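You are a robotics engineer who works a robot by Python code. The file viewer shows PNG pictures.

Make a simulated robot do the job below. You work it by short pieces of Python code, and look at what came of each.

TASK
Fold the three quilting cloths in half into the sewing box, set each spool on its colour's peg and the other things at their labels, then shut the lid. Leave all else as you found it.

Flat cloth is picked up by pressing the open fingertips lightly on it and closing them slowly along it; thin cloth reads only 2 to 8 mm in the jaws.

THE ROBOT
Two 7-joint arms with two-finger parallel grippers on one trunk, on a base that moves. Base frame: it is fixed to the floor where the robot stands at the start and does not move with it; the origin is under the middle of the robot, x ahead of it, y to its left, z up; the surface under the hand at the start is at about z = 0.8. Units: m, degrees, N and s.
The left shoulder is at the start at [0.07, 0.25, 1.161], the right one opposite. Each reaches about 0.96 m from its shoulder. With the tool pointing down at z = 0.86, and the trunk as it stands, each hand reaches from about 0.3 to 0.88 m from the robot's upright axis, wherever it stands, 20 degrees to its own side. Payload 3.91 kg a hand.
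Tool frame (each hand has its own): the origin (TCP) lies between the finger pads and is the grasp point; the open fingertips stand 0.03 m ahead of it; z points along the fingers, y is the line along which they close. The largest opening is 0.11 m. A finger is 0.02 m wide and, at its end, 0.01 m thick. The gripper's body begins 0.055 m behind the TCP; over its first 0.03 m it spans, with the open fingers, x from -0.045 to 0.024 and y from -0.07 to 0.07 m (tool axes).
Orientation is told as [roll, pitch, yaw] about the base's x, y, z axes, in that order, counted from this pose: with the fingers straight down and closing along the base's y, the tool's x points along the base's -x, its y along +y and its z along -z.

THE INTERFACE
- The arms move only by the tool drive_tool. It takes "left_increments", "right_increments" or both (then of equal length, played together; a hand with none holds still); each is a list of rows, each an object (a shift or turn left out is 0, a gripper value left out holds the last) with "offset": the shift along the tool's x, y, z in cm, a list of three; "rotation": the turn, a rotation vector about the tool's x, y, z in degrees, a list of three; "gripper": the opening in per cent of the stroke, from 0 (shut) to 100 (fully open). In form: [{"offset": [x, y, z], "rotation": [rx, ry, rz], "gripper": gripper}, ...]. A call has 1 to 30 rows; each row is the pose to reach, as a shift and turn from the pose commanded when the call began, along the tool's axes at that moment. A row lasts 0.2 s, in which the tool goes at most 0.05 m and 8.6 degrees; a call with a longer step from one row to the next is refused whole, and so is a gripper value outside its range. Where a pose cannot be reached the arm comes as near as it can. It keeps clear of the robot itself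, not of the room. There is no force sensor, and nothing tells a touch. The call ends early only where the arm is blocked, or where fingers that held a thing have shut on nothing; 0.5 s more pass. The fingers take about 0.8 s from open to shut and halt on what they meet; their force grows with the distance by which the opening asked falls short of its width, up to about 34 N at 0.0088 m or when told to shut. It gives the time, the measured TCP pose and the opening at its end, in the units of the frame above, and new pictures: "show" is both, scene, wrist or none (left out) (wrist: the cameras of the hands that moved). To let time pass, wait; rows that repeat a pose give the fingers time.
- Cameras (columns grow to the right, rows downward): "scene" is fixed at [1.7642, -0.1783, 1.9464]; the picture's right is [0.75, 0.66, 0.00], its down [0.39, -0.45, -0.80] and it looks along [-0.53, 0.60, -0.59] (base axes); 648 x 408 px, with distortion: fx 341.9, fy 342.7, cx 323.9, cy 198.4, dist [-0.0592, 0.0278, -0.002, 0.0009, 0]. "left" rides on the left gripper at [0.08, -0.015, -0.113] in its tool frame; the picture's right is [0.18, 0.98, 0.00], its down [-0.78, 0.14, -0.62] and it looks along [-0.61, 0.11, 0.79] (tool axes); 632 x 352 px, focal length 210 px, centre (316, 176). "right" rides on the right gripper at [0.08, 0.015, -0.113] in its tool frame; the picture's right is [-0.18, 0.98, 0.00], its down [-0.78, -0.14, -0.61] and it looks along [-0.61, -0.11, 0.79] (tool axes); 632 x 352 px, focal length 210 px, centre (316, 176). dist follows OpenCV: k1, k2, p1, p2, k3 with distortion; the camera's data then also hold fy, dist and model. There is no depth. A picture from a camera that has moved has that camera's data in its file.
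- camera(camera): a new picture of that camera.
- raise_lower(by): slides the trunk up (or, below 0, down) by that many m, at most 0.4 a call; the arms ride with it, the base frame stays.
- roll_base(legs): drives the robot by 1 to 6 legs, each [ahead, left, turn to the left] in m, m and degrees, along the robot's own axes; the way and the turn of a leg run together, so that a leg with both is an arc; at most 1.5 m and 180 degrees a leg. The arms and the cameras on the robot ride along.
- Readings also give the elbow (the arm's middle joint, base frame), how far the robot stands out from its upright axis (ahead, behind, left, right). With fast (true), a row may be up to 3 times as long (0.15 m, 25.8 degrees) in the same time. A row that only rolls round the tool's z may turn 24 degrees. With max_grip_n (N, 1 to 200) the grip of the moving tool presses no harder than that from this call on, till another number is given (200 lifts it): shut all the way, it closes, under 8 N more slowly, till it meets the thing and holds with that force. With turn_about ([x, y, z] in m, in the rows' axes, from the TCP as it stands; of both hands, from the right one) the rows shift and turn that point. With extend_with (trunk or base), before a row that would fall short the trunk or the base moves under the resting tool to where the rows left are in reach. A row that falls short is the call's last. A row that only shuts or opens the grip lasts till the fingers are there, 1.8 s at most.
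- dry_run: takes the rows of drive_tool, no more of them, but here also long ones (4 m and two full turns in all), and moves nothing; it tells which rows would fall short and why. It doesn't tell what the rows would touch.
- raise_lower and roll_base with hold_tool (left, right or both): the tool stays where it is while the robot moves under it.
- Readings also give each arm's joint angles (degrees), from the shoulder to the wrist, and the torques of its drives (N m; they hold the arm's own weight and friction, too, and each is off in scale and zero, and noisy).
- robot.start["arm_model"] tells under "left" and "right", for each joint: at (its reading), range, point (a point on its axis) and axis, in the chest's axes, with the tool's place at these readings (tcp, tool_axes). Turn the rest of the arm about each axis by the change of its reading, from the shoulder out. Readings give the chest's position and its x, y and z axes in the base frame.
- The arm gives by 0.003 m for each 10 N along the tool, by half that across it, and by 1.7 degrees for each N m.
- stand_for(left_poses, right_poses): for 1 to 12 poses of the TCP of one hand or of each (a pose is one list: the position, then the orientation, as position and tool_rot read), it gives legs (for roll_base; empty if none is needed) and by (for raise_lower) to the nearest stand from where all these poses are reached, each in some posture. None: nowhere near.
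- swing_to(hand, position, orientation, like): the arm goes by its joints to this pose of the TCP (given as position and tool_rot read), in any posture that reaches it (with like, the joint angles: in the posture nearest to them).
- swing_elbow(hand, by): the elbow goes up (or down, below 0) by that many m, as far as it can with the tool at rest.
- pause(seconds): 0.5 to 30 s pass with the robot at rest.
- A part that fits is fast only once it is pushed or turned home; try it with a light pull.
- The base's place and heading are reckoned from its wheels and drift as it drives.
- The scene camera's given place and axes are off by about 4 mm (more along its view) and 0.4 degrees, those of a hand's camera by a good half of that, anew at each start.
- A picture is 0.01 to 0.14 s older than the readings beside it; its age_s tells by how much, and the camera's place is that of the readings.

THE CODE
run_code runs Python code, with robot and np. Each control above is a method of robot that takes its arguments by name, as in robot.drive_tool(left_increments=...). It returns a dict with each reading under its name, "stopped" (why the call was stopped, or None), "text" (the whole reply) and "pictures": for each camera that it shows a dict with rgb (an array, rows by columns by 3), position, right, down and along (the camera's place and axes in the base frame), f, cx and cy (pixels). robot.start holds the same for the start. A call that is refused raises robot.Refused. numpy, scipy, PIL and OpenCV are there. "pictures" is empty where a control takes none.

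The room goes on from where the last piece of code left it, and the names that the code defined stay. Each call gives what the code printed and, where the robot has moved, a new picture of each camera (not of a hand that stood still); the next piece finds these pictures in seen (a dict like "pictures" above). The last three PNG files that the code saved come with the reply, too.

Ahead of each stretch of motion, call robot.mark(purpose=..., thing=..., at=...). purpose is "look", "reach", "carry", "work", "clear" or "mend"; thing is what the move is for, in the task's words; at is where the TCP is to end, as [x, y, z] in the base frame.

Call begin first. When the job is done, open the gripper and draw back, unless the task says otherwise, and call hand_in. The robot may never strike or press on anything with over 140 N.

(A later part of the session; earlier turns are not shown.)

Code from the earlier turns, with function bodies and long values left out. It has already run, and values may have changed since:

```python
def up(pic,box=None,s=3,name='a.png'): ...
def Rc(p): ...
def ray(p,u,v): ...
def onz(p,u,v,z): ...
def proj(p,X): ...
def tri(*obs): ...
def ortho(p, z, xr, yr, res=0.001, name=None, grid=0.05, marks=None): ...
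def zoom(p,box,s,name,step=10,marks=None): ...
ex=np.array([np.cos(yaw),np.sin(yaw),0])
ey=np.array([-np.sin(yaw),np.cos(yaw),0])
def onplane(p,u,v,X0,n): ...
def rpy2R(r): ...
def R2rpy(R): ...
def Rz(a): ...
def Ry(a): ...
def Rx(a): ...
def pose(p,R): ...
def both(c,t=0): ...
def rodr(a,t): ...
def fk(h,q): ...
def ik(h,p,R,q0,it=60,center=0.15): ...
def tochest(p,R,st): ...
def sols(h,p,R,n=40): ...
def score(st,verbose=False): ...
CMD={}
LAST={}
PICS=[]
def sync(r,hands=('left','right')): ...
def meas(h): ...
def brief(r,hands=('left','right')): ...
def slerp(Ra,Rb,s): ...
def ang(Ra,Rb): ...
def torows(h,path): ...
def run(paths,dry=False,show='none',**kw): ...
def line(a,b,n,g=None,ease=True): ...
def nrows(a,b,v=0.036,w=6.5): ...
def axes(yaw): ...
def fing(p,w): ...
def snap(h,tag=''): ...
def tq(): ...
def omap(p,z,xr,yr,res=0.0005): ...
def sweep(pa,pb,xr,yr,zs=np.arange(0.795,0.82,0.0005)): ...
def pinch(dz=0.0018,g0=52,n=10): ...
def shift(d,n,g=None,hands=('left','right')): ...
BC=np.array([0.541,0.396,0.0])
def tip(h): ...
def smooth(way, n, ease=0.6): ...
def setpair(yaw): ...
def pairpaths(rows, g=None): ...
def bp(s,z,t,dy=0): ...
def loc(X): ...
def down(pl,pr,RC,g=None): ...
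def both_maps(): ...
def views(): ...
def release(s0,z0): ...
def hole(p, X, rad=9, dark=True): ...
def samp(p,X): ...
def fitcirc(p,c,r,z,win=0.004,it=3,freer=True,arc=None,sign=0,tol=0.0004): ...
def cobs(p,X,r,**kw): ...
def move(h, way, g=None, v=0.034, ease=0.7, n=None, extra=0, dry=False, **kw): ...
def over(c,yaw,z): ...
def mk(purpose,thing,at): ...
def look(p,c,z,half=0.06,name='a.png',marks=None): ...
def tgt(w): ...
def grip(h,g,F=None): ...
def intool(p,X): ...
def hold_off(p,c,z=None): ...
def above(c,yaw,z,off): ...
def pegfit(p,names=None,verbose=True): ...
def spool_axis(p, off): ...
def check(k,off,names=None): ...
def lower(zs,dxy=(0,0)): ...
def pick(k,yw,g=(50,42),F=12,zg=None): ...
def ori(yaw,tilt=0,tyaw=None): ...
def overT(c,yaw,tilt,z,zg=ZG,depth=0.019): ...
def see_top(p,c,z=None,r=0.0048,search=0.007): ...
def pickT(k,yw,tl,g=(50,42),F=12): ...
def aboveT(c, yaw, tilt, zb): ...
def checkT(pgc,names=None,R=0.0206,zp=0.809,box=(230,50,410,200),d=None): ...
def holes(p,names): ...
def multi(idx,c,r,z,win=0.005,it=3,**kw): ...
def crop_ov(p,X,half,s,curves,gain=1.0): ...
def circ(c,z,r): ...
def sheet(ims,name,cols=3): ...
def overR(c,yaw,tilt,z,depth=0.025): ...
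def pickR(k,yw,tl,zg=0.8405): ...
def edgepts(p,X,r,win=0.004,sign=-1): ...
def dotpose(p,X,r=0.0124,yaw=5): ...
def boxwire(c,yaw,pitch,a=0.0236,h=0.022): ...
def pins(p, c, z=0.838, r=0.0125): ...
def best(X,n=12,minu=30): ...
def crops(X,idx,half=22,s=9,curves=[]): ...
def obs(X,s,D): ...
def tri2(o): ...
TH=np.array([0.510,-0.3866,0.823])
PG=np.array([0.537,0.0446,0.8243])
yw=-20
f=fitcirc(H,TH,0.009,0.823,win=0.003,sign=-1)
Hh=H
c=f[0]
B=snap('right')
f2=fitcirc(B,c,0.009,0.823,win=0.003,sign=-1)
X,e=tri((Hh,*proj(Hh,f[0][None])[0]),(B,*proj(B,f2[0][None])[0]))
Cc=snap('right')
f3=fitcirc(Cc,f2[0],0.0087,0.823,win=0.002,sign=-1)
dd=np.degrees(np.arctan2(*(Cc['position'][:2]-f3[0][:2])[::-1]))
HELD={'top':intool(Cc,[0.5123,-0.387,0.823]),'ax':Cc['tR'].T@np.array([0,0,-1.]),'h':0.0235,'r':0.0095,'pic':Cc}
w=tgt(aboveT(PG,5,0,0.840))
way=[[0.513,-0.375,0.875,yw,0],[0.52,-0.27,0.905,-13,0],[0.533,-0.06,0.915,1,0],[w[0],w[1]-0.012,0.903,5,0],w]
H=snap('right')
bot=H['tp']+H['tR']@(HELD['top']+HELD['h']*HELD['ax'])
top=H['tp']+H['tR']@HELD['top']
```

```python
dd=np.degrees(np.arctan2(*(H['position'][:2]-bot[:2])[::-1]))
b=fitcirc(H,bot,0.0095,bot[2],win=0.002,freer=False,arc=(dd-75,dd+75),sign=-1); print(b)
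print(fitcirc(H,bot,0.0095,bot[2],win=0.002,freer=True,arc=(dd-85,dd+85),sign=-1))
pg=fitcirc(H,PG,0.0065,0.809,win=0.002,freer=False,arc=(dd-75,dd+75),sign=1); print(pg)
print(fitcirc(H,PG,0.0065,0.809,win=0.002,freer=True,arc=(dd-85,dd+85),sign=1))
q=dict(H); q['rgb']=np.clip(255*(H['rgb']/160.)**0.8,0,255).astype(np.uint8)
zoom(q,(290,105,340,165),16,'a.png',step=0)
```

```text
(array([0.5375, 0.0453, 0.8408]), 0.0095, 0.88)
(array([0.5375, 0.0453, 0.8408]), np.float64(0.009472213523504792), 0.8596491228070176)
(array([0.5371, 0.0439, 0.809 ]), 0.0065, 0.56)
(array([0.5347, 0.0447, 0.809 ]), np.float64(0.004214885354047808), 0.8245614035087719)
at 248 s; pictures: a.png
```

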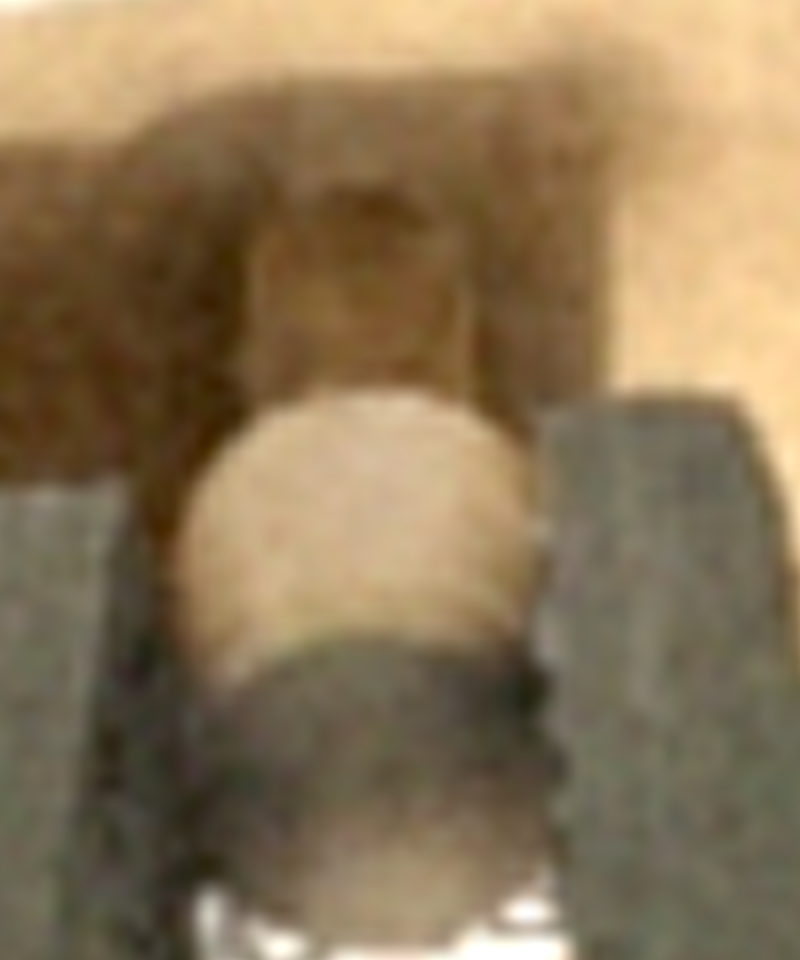

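```python
mk('carry','thimble',[0.5365,0.0468,0.850])
r=lower([0.872,0.865,0.8605],dxy=(-0.0002,-0.0004))
H=snap('right'); 
bot=H['tp']+H['tR']@(HELD['top']+HELD['h']*HELD['ax']); print(bot)
print(fitcirc(H,bot,0.0095,bot[2],win=0.002,freer=False,arc=(dd-75,dd+75),sign=-1))
q=dict(H); q['rgb']=np.clip(255*(H['rgb']/160.)**0.8,0,255).astype(np.uint8)
zoom(q,(290,105,340,165),16,'a.png',step=0,marks=proj(H,circ(PG,0.809,0.0065))[::2])
```

```text
t 249.6 stopped None
  right [0.5367 0.0458 0.8614] [0.1, -0.2, 5.1] w 0.0184 err mm [-0.1 -1.3  0.9] q [  89.   18. -104.   83.  -90.   75. -119.]
[0.5377 0.0445 0.8215]
(array([0.5382, 0.0438, 0.8215]), 0.0095, 0.9)
at 250 s; pictures: scene, right, a.png
```

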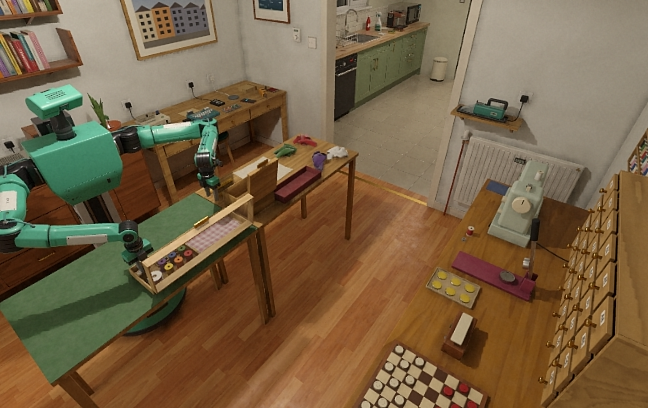

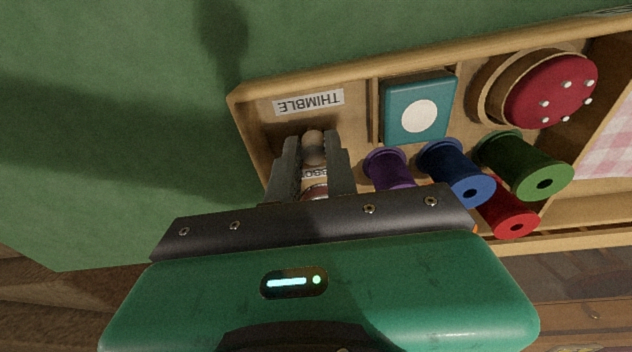

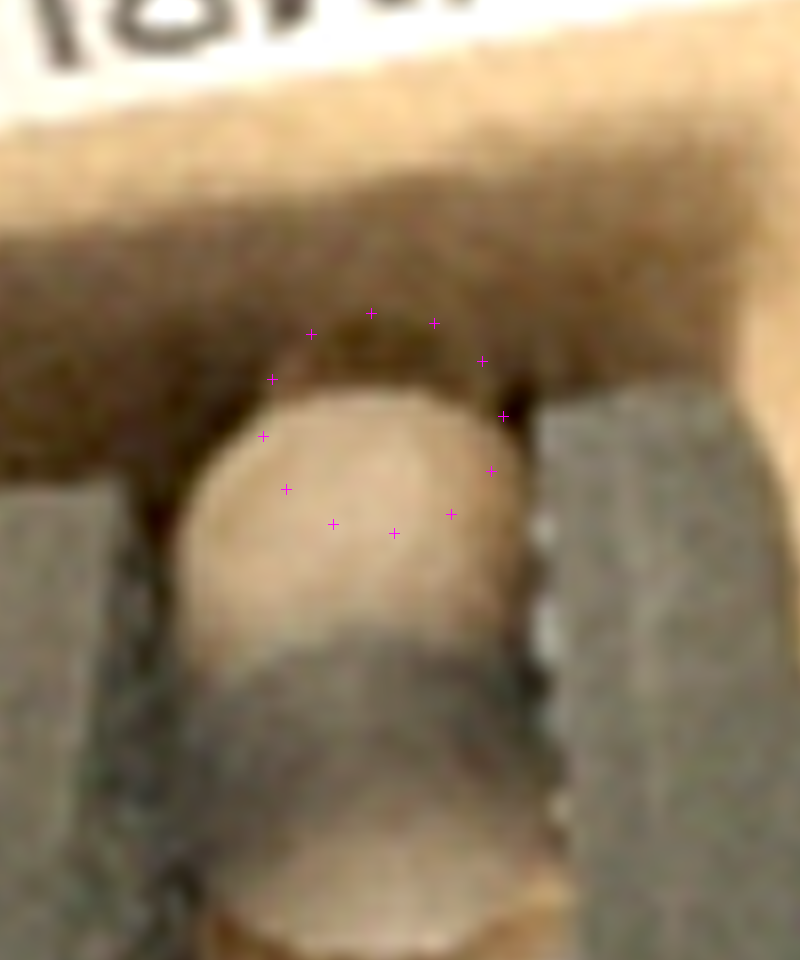

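```python
r=lower([0.855,0.8492],dxy=(-0.0004,0.0002))
H=snap('right'); 
bot=H['tp']+H['tR']@(HELD['top']+HELD['h']*HELD['ax']); print(bot)
print(fitcirc(H,bot,0.0095,bot[2],win=0.002,freer=False,arc=(dd-75,dd+75),sign=-1))
q=dict(H); q['rgb']=np.clip(255*(H['rgb']/160.)**0.8,0,255).astype(np.uint8)
zoom(q,(290,105,340,165),16,'a.png',step=0,marks=proj(H,circ(PG,0.809,0.0095))[::2])
```

```text
t 250.4 stopped None
  right [0.5355 0.0462 0.8501] [0.0, -0.1, 5.1] w 0.0184 err mm [-0.9 -1.1  0.9] q [  88.   17. -105.   83.  -90.   74. -119.]
[0.5364 0.0449 0.8102]
(array([0.5369, 0.0445, 0.8102]), 0.0095, 0.92)
at 250 s; pictures: scene, right, a.png
```

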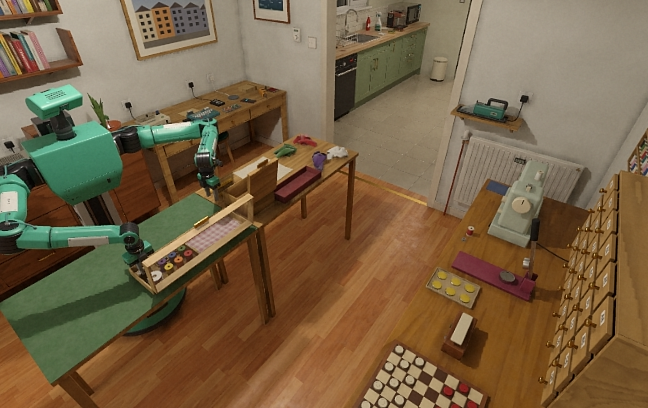

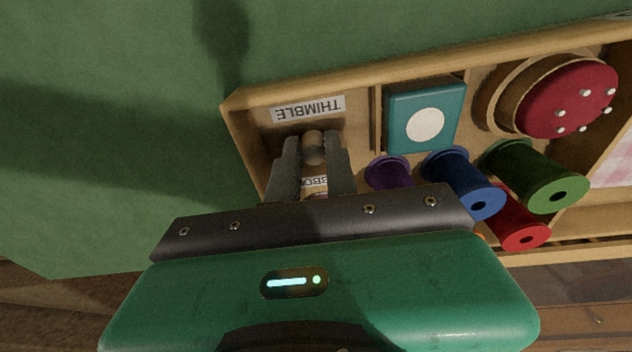

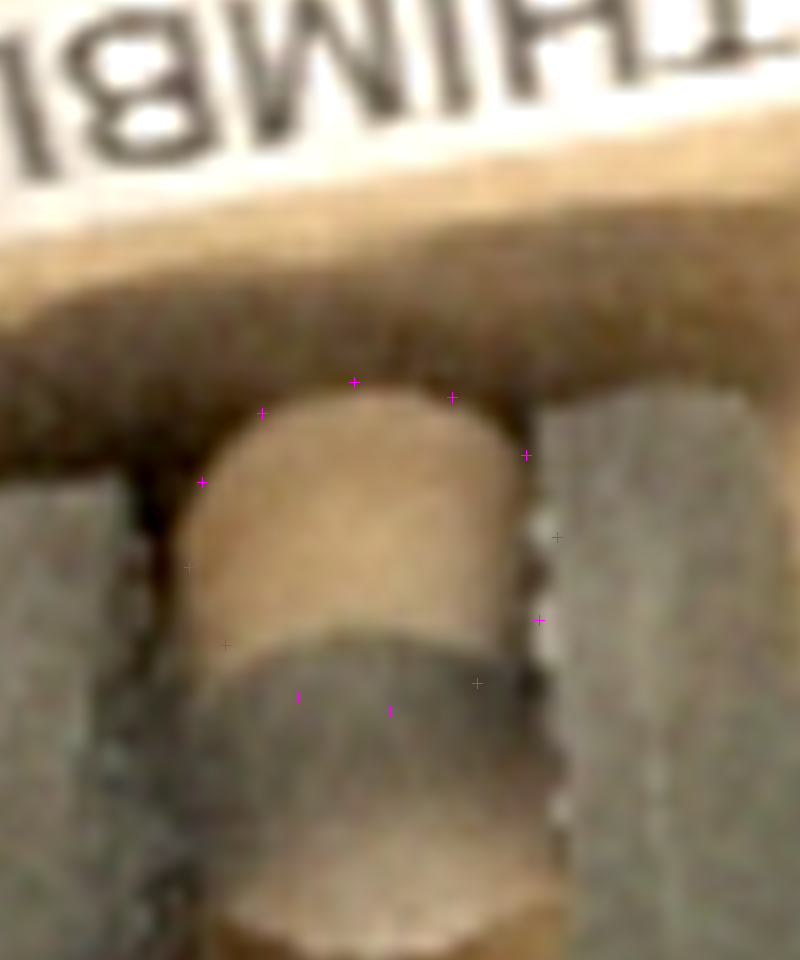

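```python
TAB=np.array([0.669,0.30,1.035])
out=[]
for i,p in enumerate(PICS):
    if p.get('hand')=='scene' or 'position' not in p: continue
    u,v=proj(p,TAB[None])[0]
    if (TAB-p['position'])@p['along']>0 and -20<u<652 and -10<v<362: out.append((i,p['hand'],round(float(np.linalg.norm(TAB-p['position'])),3),int(u),int(v),np.round(p['position'],3)))
for o in out: print(o)
S=snap('scene'); u,v=proj(S,TAB[None])[0]; print(u,v)
zoom(S,(115,180,275,305),7,'a.png',step=0)
L=snap('left'); zoom(L,(0,0,632,352),2,'b.png',step=0)
```

```text
(0, 'right', 0.449, 518, 256, array([0.333, 0.056, 1.205]))
(1, 'left', 0.447, 58, 291, array([0.335, 0.572, 1.153]))
(3, 'left', 0.473, 586, 335, array([0.269, 0.538, 1.118]))
(13, 'left', 0.467, 585, 340, array([0.274, 0.538, 1.113]))
(16, 'left', 0.316, 373, 344, array([0.505, 0.57 , 1.036]))
(17, 'right', 0.144, 522, 207, array([0.551, 0.382, 1.053]))
(34, 'left', 0.314, 361, 332, array([0.511, 0.57 , 1.053]))
(35, 'right', 0.142, 482, 195, array([0.558, 0.381, 1.069]))
(55, 'left', 0.311, 364, 331, array([0.509, 0.566, 1.053]))
(56, 'right', 0.144, 482, 192, array([0.556, 0.381, 1.07 ]))
202.25757671005465 220.16718074471797
at 250 s; pictures: a.png, b.png
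```

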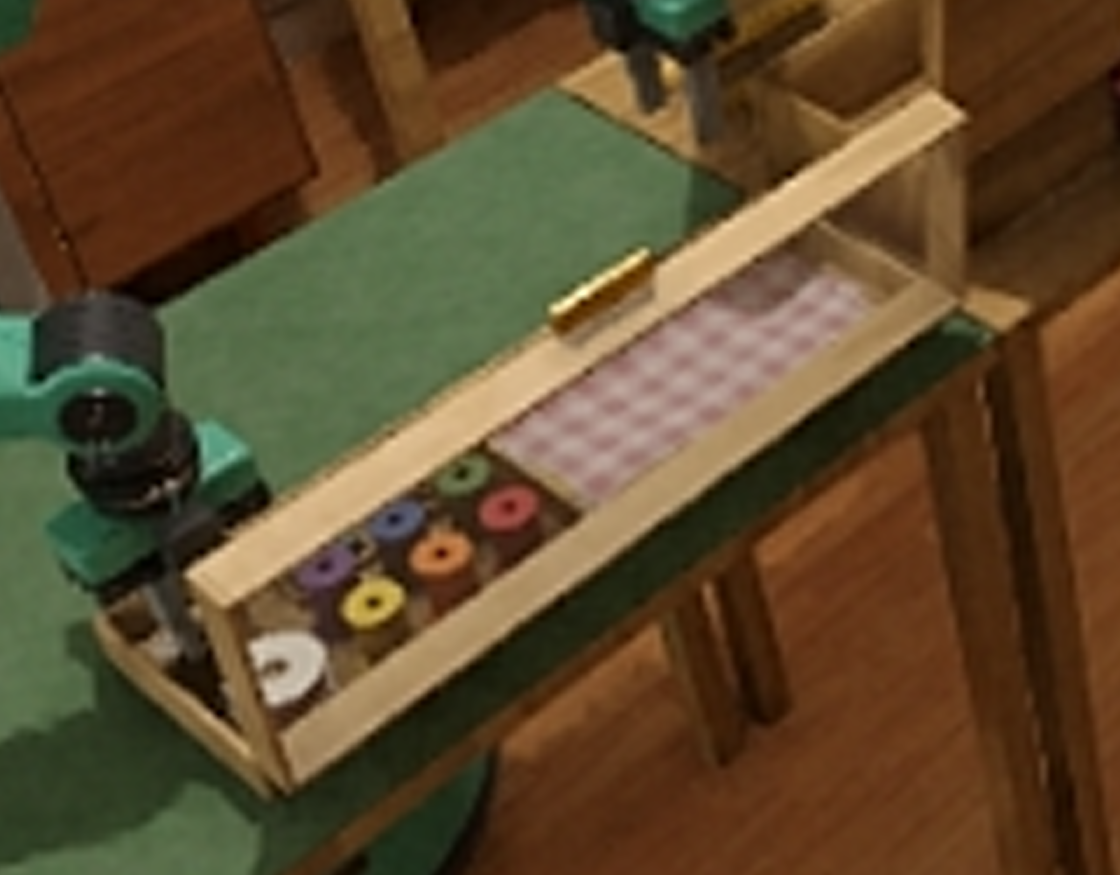

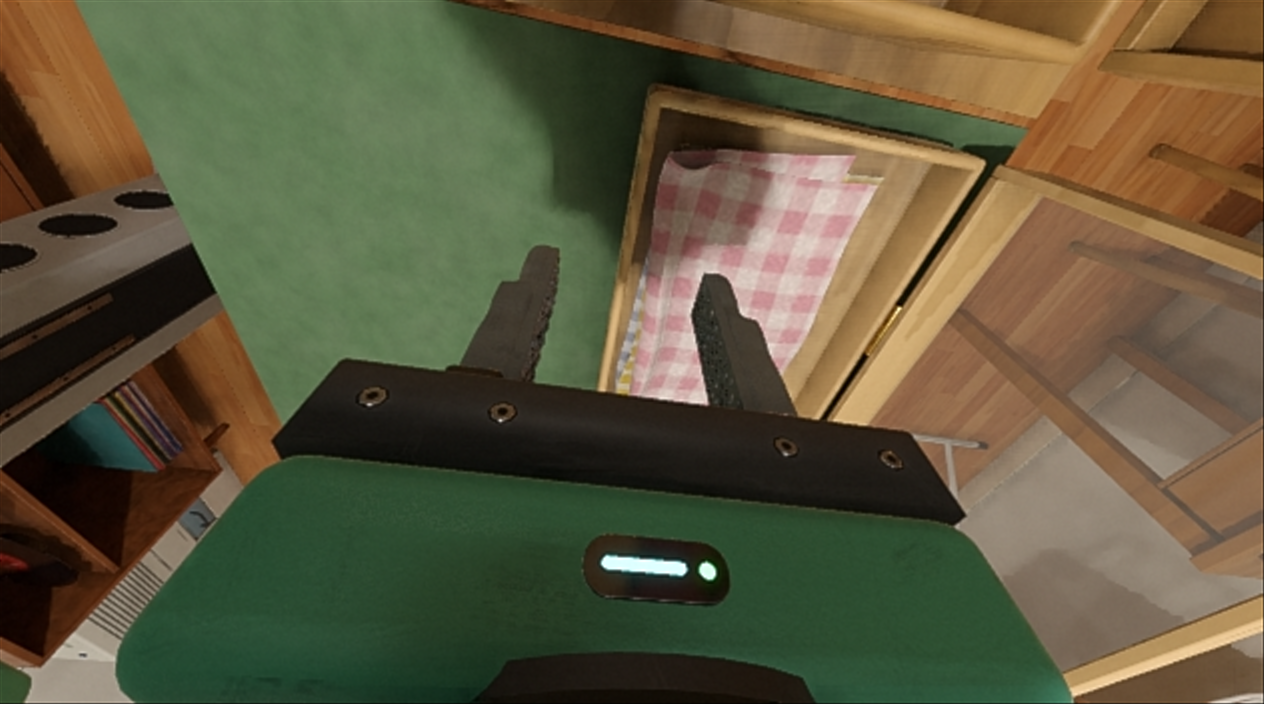

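```python
zoom(PICS[17],(332,60,632,352),3.5,'a.png',step=20)
zoom(PICS[35],(332,60,632,352),3.5,'b.png',step=20)
zoom(PICS[0],(300,60,632,352),3.5,'c.png',step=20)
print(BC,ex,ey)
```

```text
[0.541 0.396 0.   ] [0.9957 0.0924 0.    ] [-0.0924  0.9957  0.    ]
at 250 s; pictures: a.png, b.png, c.png
```

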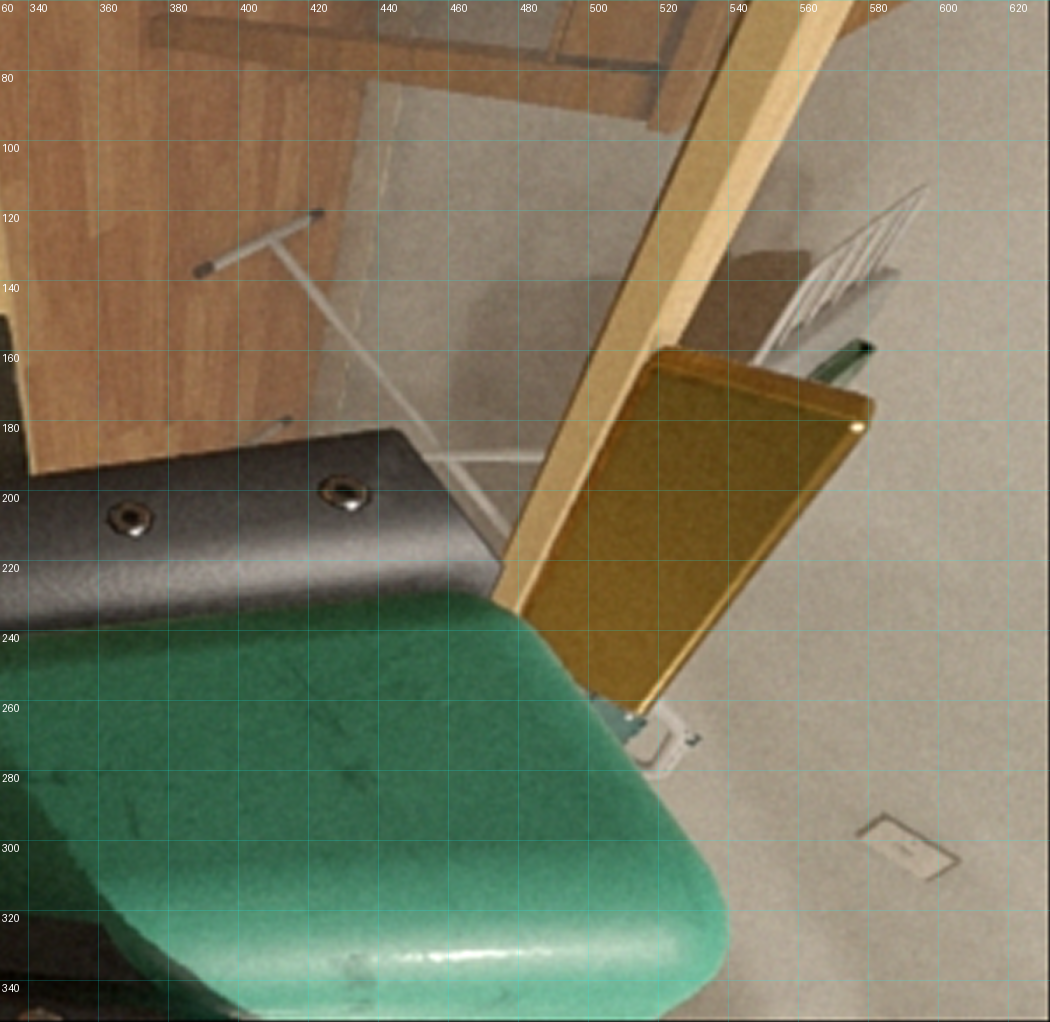

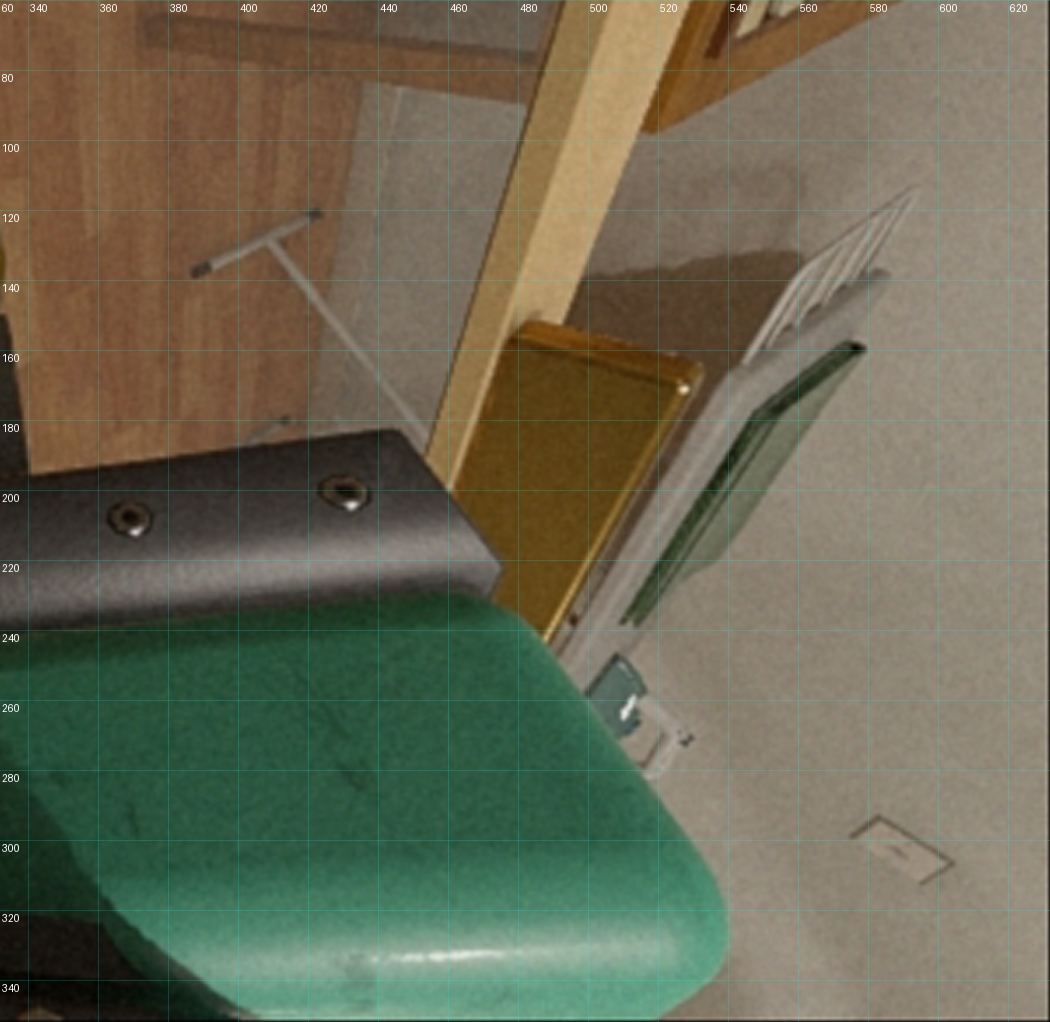

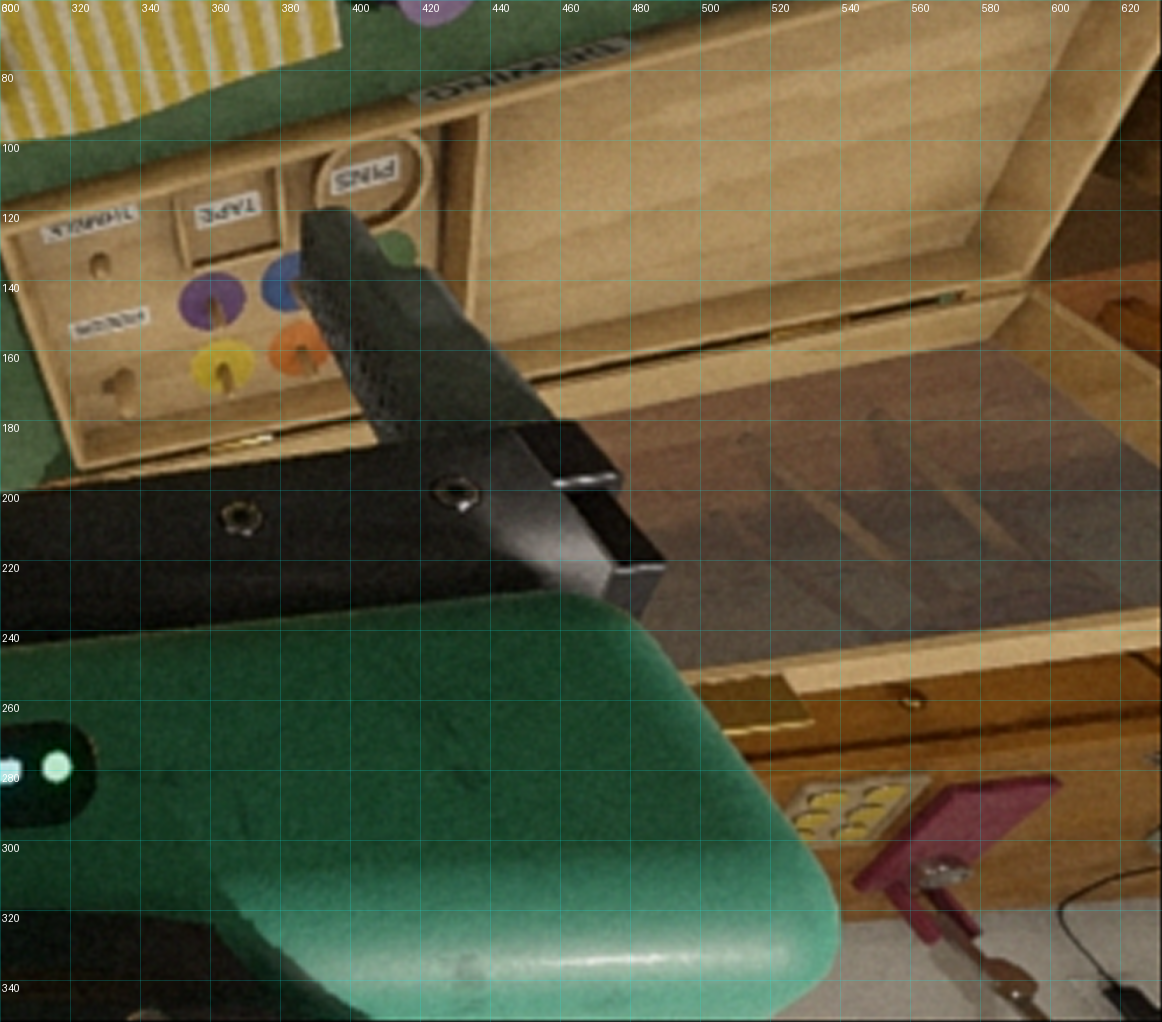

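```python
def B2W(s,t,z): return BC+s*ex+t*ey+np.array([0,0,z])
def W2B(X): X=np.array(X)-BC; return np.array([X@ex,X@ey,X[2]])
# tab corners (left end), inner face
for nm,o in {'root':[(PICS[17],517,165),(PICS[35],478,157),(PICS[0],498+0*0,255)],'tip':[(PICS[17],579,182.5),(PICS[35],529,172)]}.items():
    X,e=tri(*o[:2]); print(nm,W2B(X).round(4),e)
X,e=tri((PICS[17],517,165),(PICS[35],478,157),(PICS[0],523,253)); print('root',W2B(X).round(4),e)
X,e=tri((PICS[17],579,182.5),(PICS[35],529,172),(PICS[0],532,265.5)); print('tip',W2B(X).round(4),e)
X,e=tri((PICS[17],579,182.5),(PICS[35],529,172),(PICS[0],532,265.5),(S,115+642/7,180+250/7)); print('tip',W2B(X).round(4),e)
X,e=tri((PICS[17],515,264),(S,115+548/7,180+308/7)); print('tip right',W2B(X).round(4),e)
LP=[(i,p) for i,p in enumerate(PICS) if p.get('hand')=='left']
Hn=B2W(0.095,0.02,0.843)
for i,p in enumerate(PICS):
    if p.get('hand') in('left','right'):
        u,v=proj(p,Hn[None])[0]; d_=np.linalg.norm(Hn-p['position'])
        if 0<u<632 and 0<v<215 and d_<0.32 and (Hn-p['position'])@p['along']>0: print(i,p['hand'],int(u),int(v),round(d_,3),W2B(p['position']).round(3))
```

```text
root [ 0.1279 -0.0927  1.0234] [0.0001, 0.0001]
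tip [ 0.1318 -0.0932  1.0441] [0.0001, 0.0001]
root [ 0.1286 -0.0929  1.0241] [0.0009, 0.0009, 0.0018]
tip [ 0.1319 -0.0932  1.0442] [0.0001, 0.0002, 0.0002]
tip [ 0.1284 -0.0908  1.0461] [0.0017, 0.0012, 0.004, 0.0054]
tip right [ 0.1212 -0.1505  1.0449] [0.0011, 0.0011]
16 left 296 162 0.274 [-0.02   0.177  1.036]
19 left 430 212 0.278 [-0.106  0.176  0.957]
34 left 287 156 0.283 [-0.014  0.176  1.053]
37 left 425 210 0.278 [-0.104  0.176  0.96 ]
55 left 289 153 0.282 [-0.016  0.172  1.053]
58 left 423 203 0.279 [-0.108  0.172  0.961]
84 right 631 111 0.315 [-0.044 -0.223  0.989]
89 right 535 98 0.297 [-0.042 -0.171  1.024]
90 right 587 135 0.266 [-0.042 -0.171  0.968]
91 right 587 135 0.266 [-0.042 -0.171  0.968]
at 250 s; pictures: none, as the robot has not moved
```

```python
zoom(PICS[55],(200,0,440,200),5,'a.png',step=10)
zoom(L,(400,50,632,230),5,'b.png',step=10)
zoom(PICS[58],(330,40,632,260),4,'c.png',step=10)
print(W2B(L['position']))
```

```text
[-0.1061  0.1727  1.0758]
at 250 s; pictures: a.png, b.png, c.png
```

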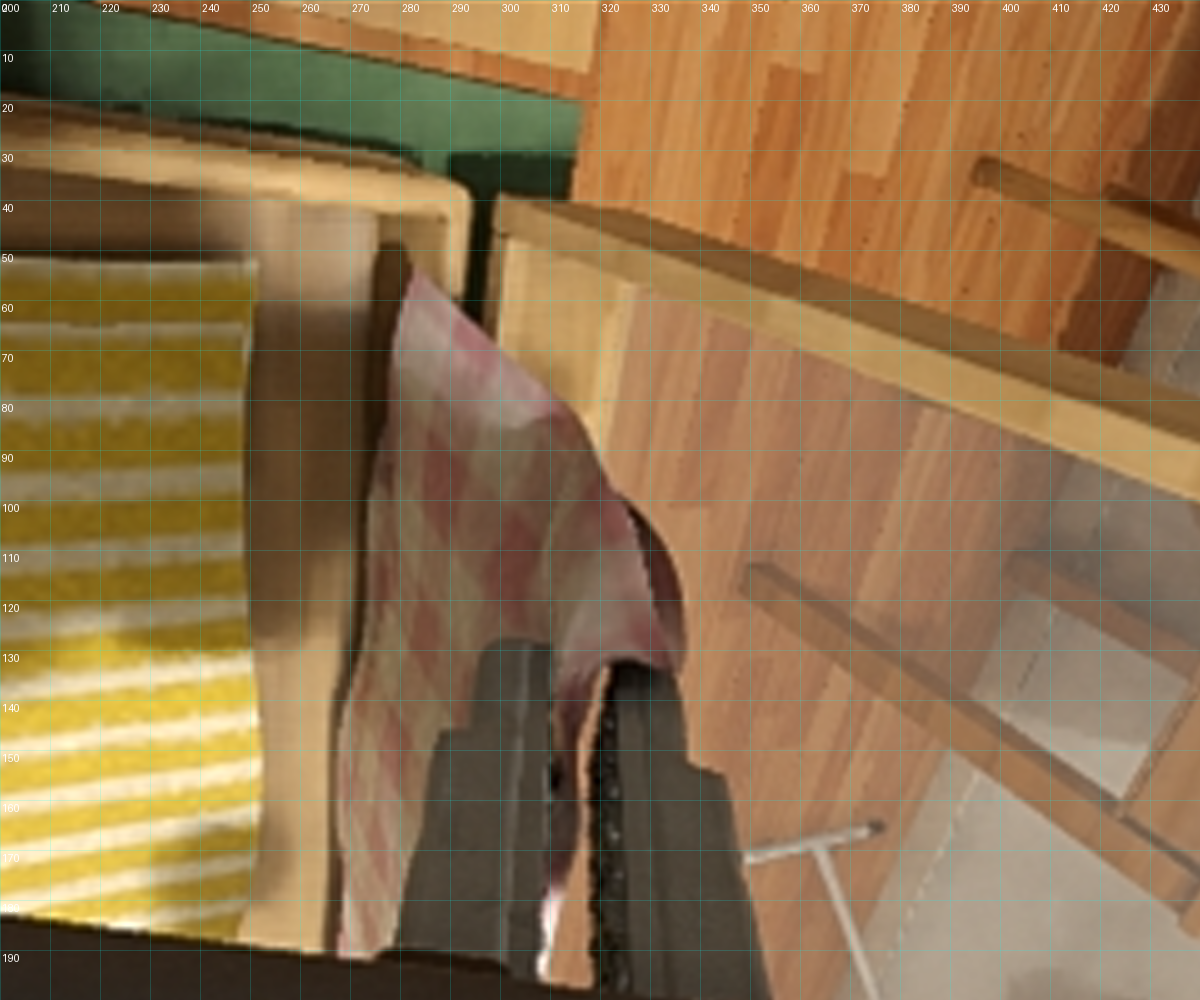

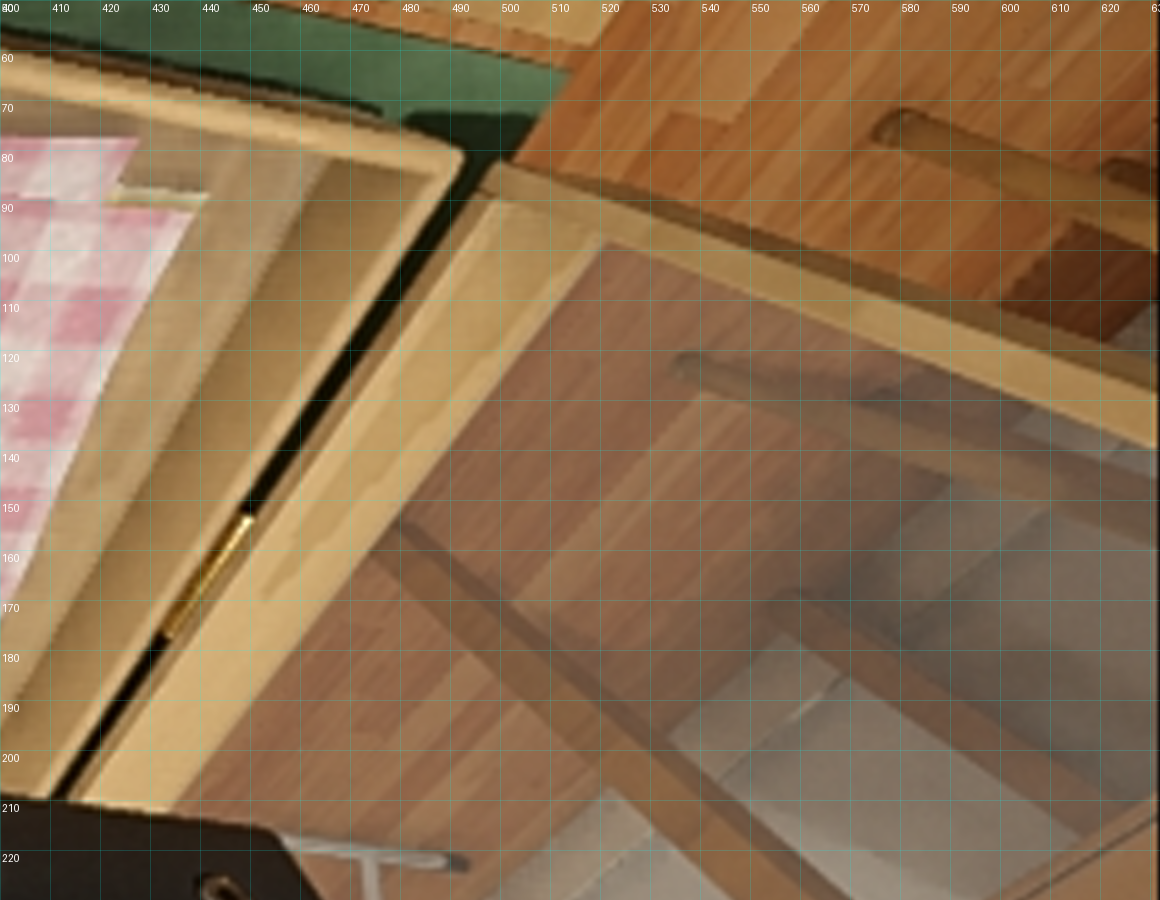

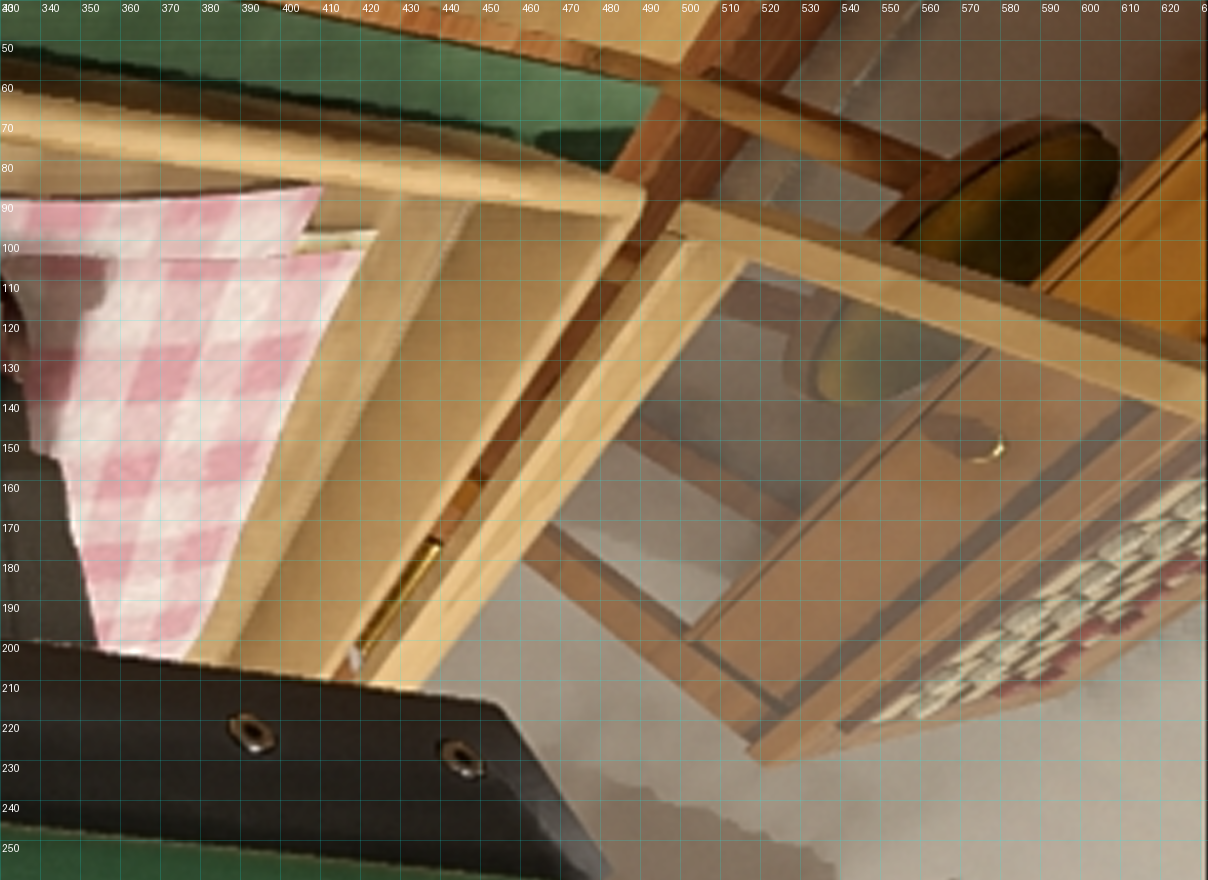

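```python
P55,P58=PICS[55],PICS[58]
for nm,o in {
 'hinge left end':[(L,449.5,153),(P58,438.3,175)],
 'hinge right end':[(L,433,177),(P58,419,202.5)],
 'box rear-left outer':[(L,493,80),(P58,491.5,87),(P55,294.5,37.5)],
 'box rear-left inner':[(L,487.5,85.3),(P58,486,94.3),(P55,290.3,43.3)],
 'lid rear-left rim outer':[(L,499.5,82),(P58,500.5,90),(P55,299.5,38.8)],
 'lid rear-left top inner':[(L,521,98),(P58,516.5,105.3),(P55,327.5,56.5)],
 }.items():
    X,e=tri(*o); print(nm,W2B(X).round(4),e)
# lid's side rim line: points on outer edge of the left rail, on the plane t=const
def onT(p,u,v,t):
    o,d_=ray(p,u,v); k=(t-(o-BC)@ey)/(d_@ey); return W2B(o+k*d_)
for p,u,v in [(L,499.5,82),(L,631,120.5),(P58,500.5,90),(P58,631,123),(P55,299.5,38.8),(P55,439,78.5)]: print(onT(p,u,v,0.152).round(4))
# front rim of box from L
zoom(L,(280,30,400,210),5,'a.png',step=10)
zoom(P55,(400,40,632,352),3.5,'b.png',step=20)
```

```text
hinge left end [0.0912 0.0604 0.8407] [0.0009, 0.0009]
hinge right end [0.0906 0.0192 0.8407] [0.0005, 0.0005]
box rear-left outer [0.088  0.1497 0.8376] [0.0008, 0.0007, 0.0002]
box rear-left inner [0.0832 0.1445 0.8404] [0.001, 0.0005, 0.0004]
lid rear-left rim outer [0.0903 0.1498 0.8441] [0.0007, 0.0005, 0.0002]
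lid rear-left top inner [0.1254 0.1388 0.8434] [0.0003, 0.0011, 0.0009]
[0.066  0.152  0.8727]
[0.1226 0.152  0.9343]
[0.0743 0.152  0.8535]
[0.1435 0.152  0.9015]
[0.0807 0.152  0.863 ]
[0.1368 0.152  0.964 ]
at 250 s; pictures: a.png, b.png
```

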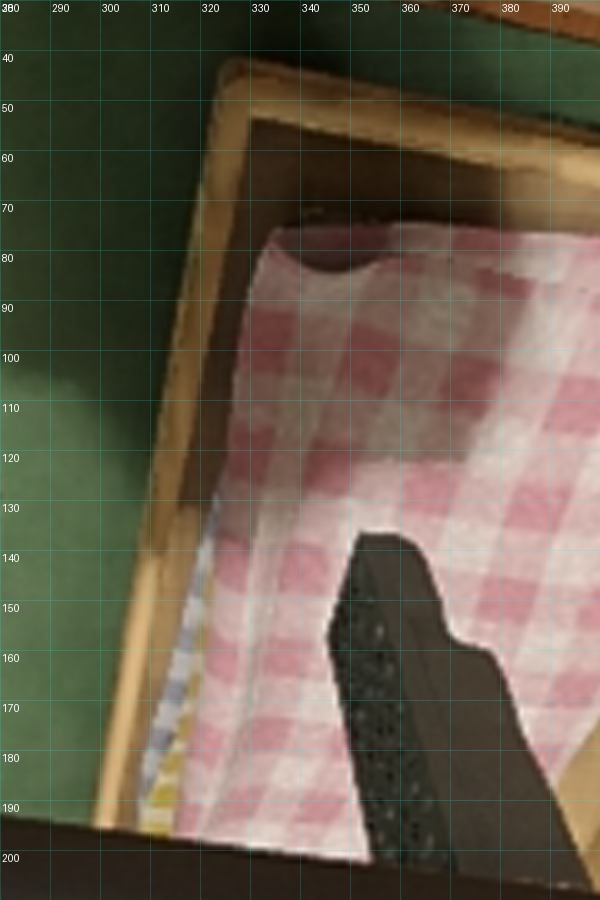

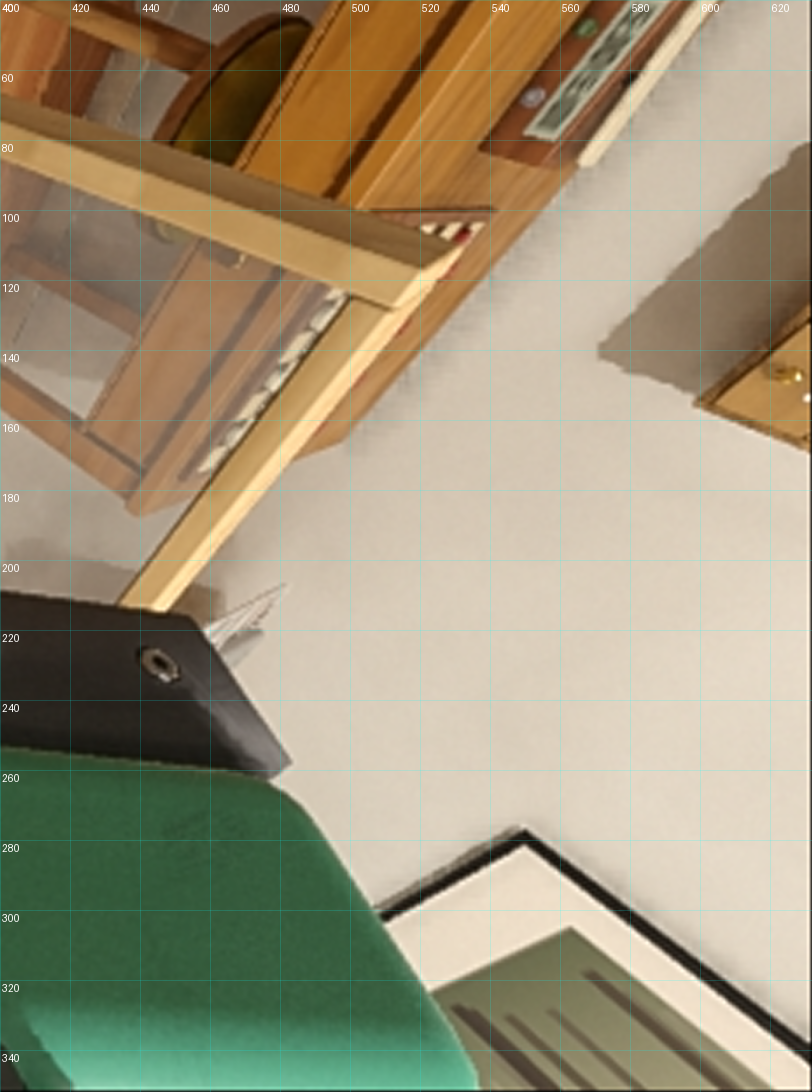

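```python
print(CMD['left'],meas('left'))
print('front outer',W2B(onz(L,299,194,0.84)),W2B(onz(L,309,138,0.84)),W2B(onz(L,323.5,46,0.84)),'inner',W2B(onz(L,330,53.5,0.84)))
print(LAST['text'][:1500])
zoom(L,(240,110,400,200),7,'a.png',step=10)
```

```text
(array([0.4406, 0.4789, 0.965 ]), array([[-0.0924,  0.9957,  0.    ],
       [ 0.9957,  0.0924,  0.    ],
       [ 0.    ,  0.    , -1.    ]])) (array([0.4412, 0.4792, 0.964 ]), array([[-0.0924,  0.9957, -0.0068],
       [ 0.9957,  0.0924, -0.0024],
       [-0.0017, -0.007 , -1.    ]]))
front outer [-0.0931 -0.0493  0.84  ] [-0.0931  0.0478  0.84  ] [-0.095   0.1476  0.84  ] inner [-0.0874  0.1426  0.84  ]
clock: 250.4
left_position: [0.4412, 0.4792, 0.964]
left_tool_rot: [-0.4, -0.1, -84.7]
left_gripper_width: 0.0524
left_joint angles: [82.4, 69.5, -81.4, 108.9, 88.1, -92.2, -45.4]
left_joint torques: [22.19, 1.43, 13.03, 1.39, 0.02, -0.07, 0.02]
left_elbow: [0.1391, 0.697, 1.1432]
right_position: [0.5355, 0.0462, 0.8501]
right_tool_rot: [0.0, -0.1, 5.1]
right_gripper_width: 0.0184
right_joint angles: [87.9, 17.4, -104.9, 83.0, -90.4, 74.1, -119.3]
right_joint torques: [25.38, -0.9, 5.46, 1.72, -0.06, 0.2, -0.01]
right_elbow: [0.3661, -0.272, 1.142]
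right joints allow a turn about the tool's z of: [290.0, -50.0]
trunk travel left (down, up): [-0.596, 0.344]
robot x, y, heading: [-0.0895, 0.0839, -0.2]
stands out: [0.67, 0.29, 0.69, 0.43]
chest position: [-0.0855, 0.0813, 1.1611]
chest axes: [[1.0, -0.0019, -0.0041], [0.0019, 1.0, -0.0014], [0.0041, 0.0014, 1.0]]
at 250 s; pictures: a.png
```

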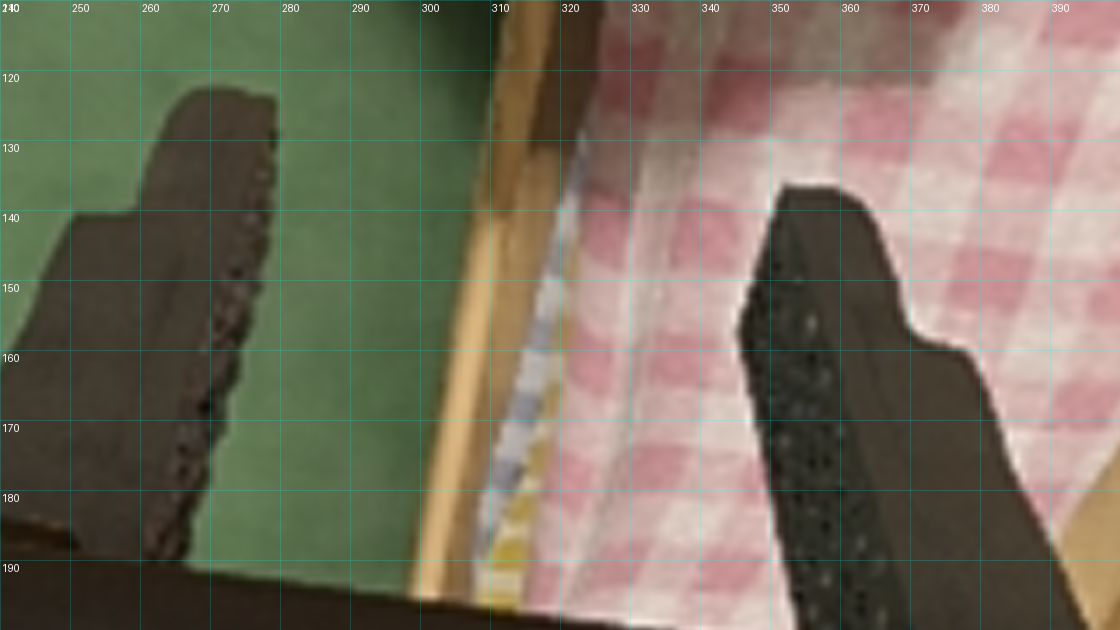

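```python
def tray(p,u,v):
    o,d_=ray(p,u,v); return p['tR'].T@(o-p['tp']),p['tR'].T@d_
o1,d1=tray(L,279.5,123.7); o2,d2=tray(L,351.7,136.5)
A_=np.c_[-d1,d2]; k=np.linalg.lstsq(A_,np.array([0,0.0524,0]),rcond=None)[0]; print((o1+k[0]*d1).round(4),(o2+k[1]*d2).round(4))
for u,v in [(279.5,123.7),(351.7,136.5),(345.3,157),(369.5,158),(378.5,160.5),(259.5,140),(250,140.5)]:
    o,d_=tray(L,u,v); print(u,v,(o+d_*(0.01-o[0])/d_[0]).round(4),(o+d_*(0.03-o[2])/d_[2]).round(4))
TY=np.degrees(np.arctan2(ex[1],ex[0])); print(TY)
HS,HZ=0.091,0.8405
def lidpt(th,r,n,t=-0.122,hs=None,hz=None):
    # r: distance from the hinge along the lid, n: height above the lid's rim plane
    c_,s_=np.cos(np.radians(th)),np.sin(np.radians(th))
    return B2W((hs or HS)-r*c_+n*s_,t,(hz or HZ)+r*s_+n*c_)
print(W2B(lidpt(100,0.184,0.001)),W2B(lidpt(100,0.206,0.001)))
def forkpose(th,tilt,r=0.196,n=0.004,tip=0.031,fy=0.0):
    R=ori(TY-90,tilt,TY); return lidpt(th,r,n)-tip*R[:,2]-fy*R[:,1],R
print(forkpose(100,0),forkpose(0,66))
```

```text
[ 0.015  -0.0287  0.0262] [0.0144 0.0237 0.026 ]
279.5 123.7 [ 0.01   -0.0297  0.0368] [ 0.0132 -0.029   0.03  ]
351.7 136.5 [0.01   0.0263 0.0352] [0.0125 0.0249 0.03  ]
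345.3 157 [0.01   0.0175 0.0037] [-0.006   0.0249  0.03  ]
369.5 158 [0.01   0.0348 0.0072] [-0.0035  0.0444  0.03  ]
378.5 160.5 [0.01   0.0408 0.0057] [-0.0046  0.0524  0.03  ]
259.5 140 [ 0.01   -0.0387  0.0085] [-0.0026 -0.043   0.03  ]
250 140.5 [ 0.01   -0.0442  0.0061] [-0.0043 -0.05    0.03  ]
5.300000000000001
[ 0.1239 -0.122   1.0215] [ 0.1278 -0.122   1.0432]
(array([0.6807, 0.2864, 1.0638]), array([[-0.0924,  0.9957,  0.    ],
       [ 0.9957,  0.0924,  0.    ],
       [ 0.    ,  0.    , -1.    ]])) (array([0.4195, 0.2622, 0.8571]), array([[-0.0924,  0.405 ,  0.9096],
       [ 0.9957,  0.0376,  0.0844],
       [-0.    ,  0.9135, -0.4067]]))
at 250 s; pictures: none, as the robot has not moved
```

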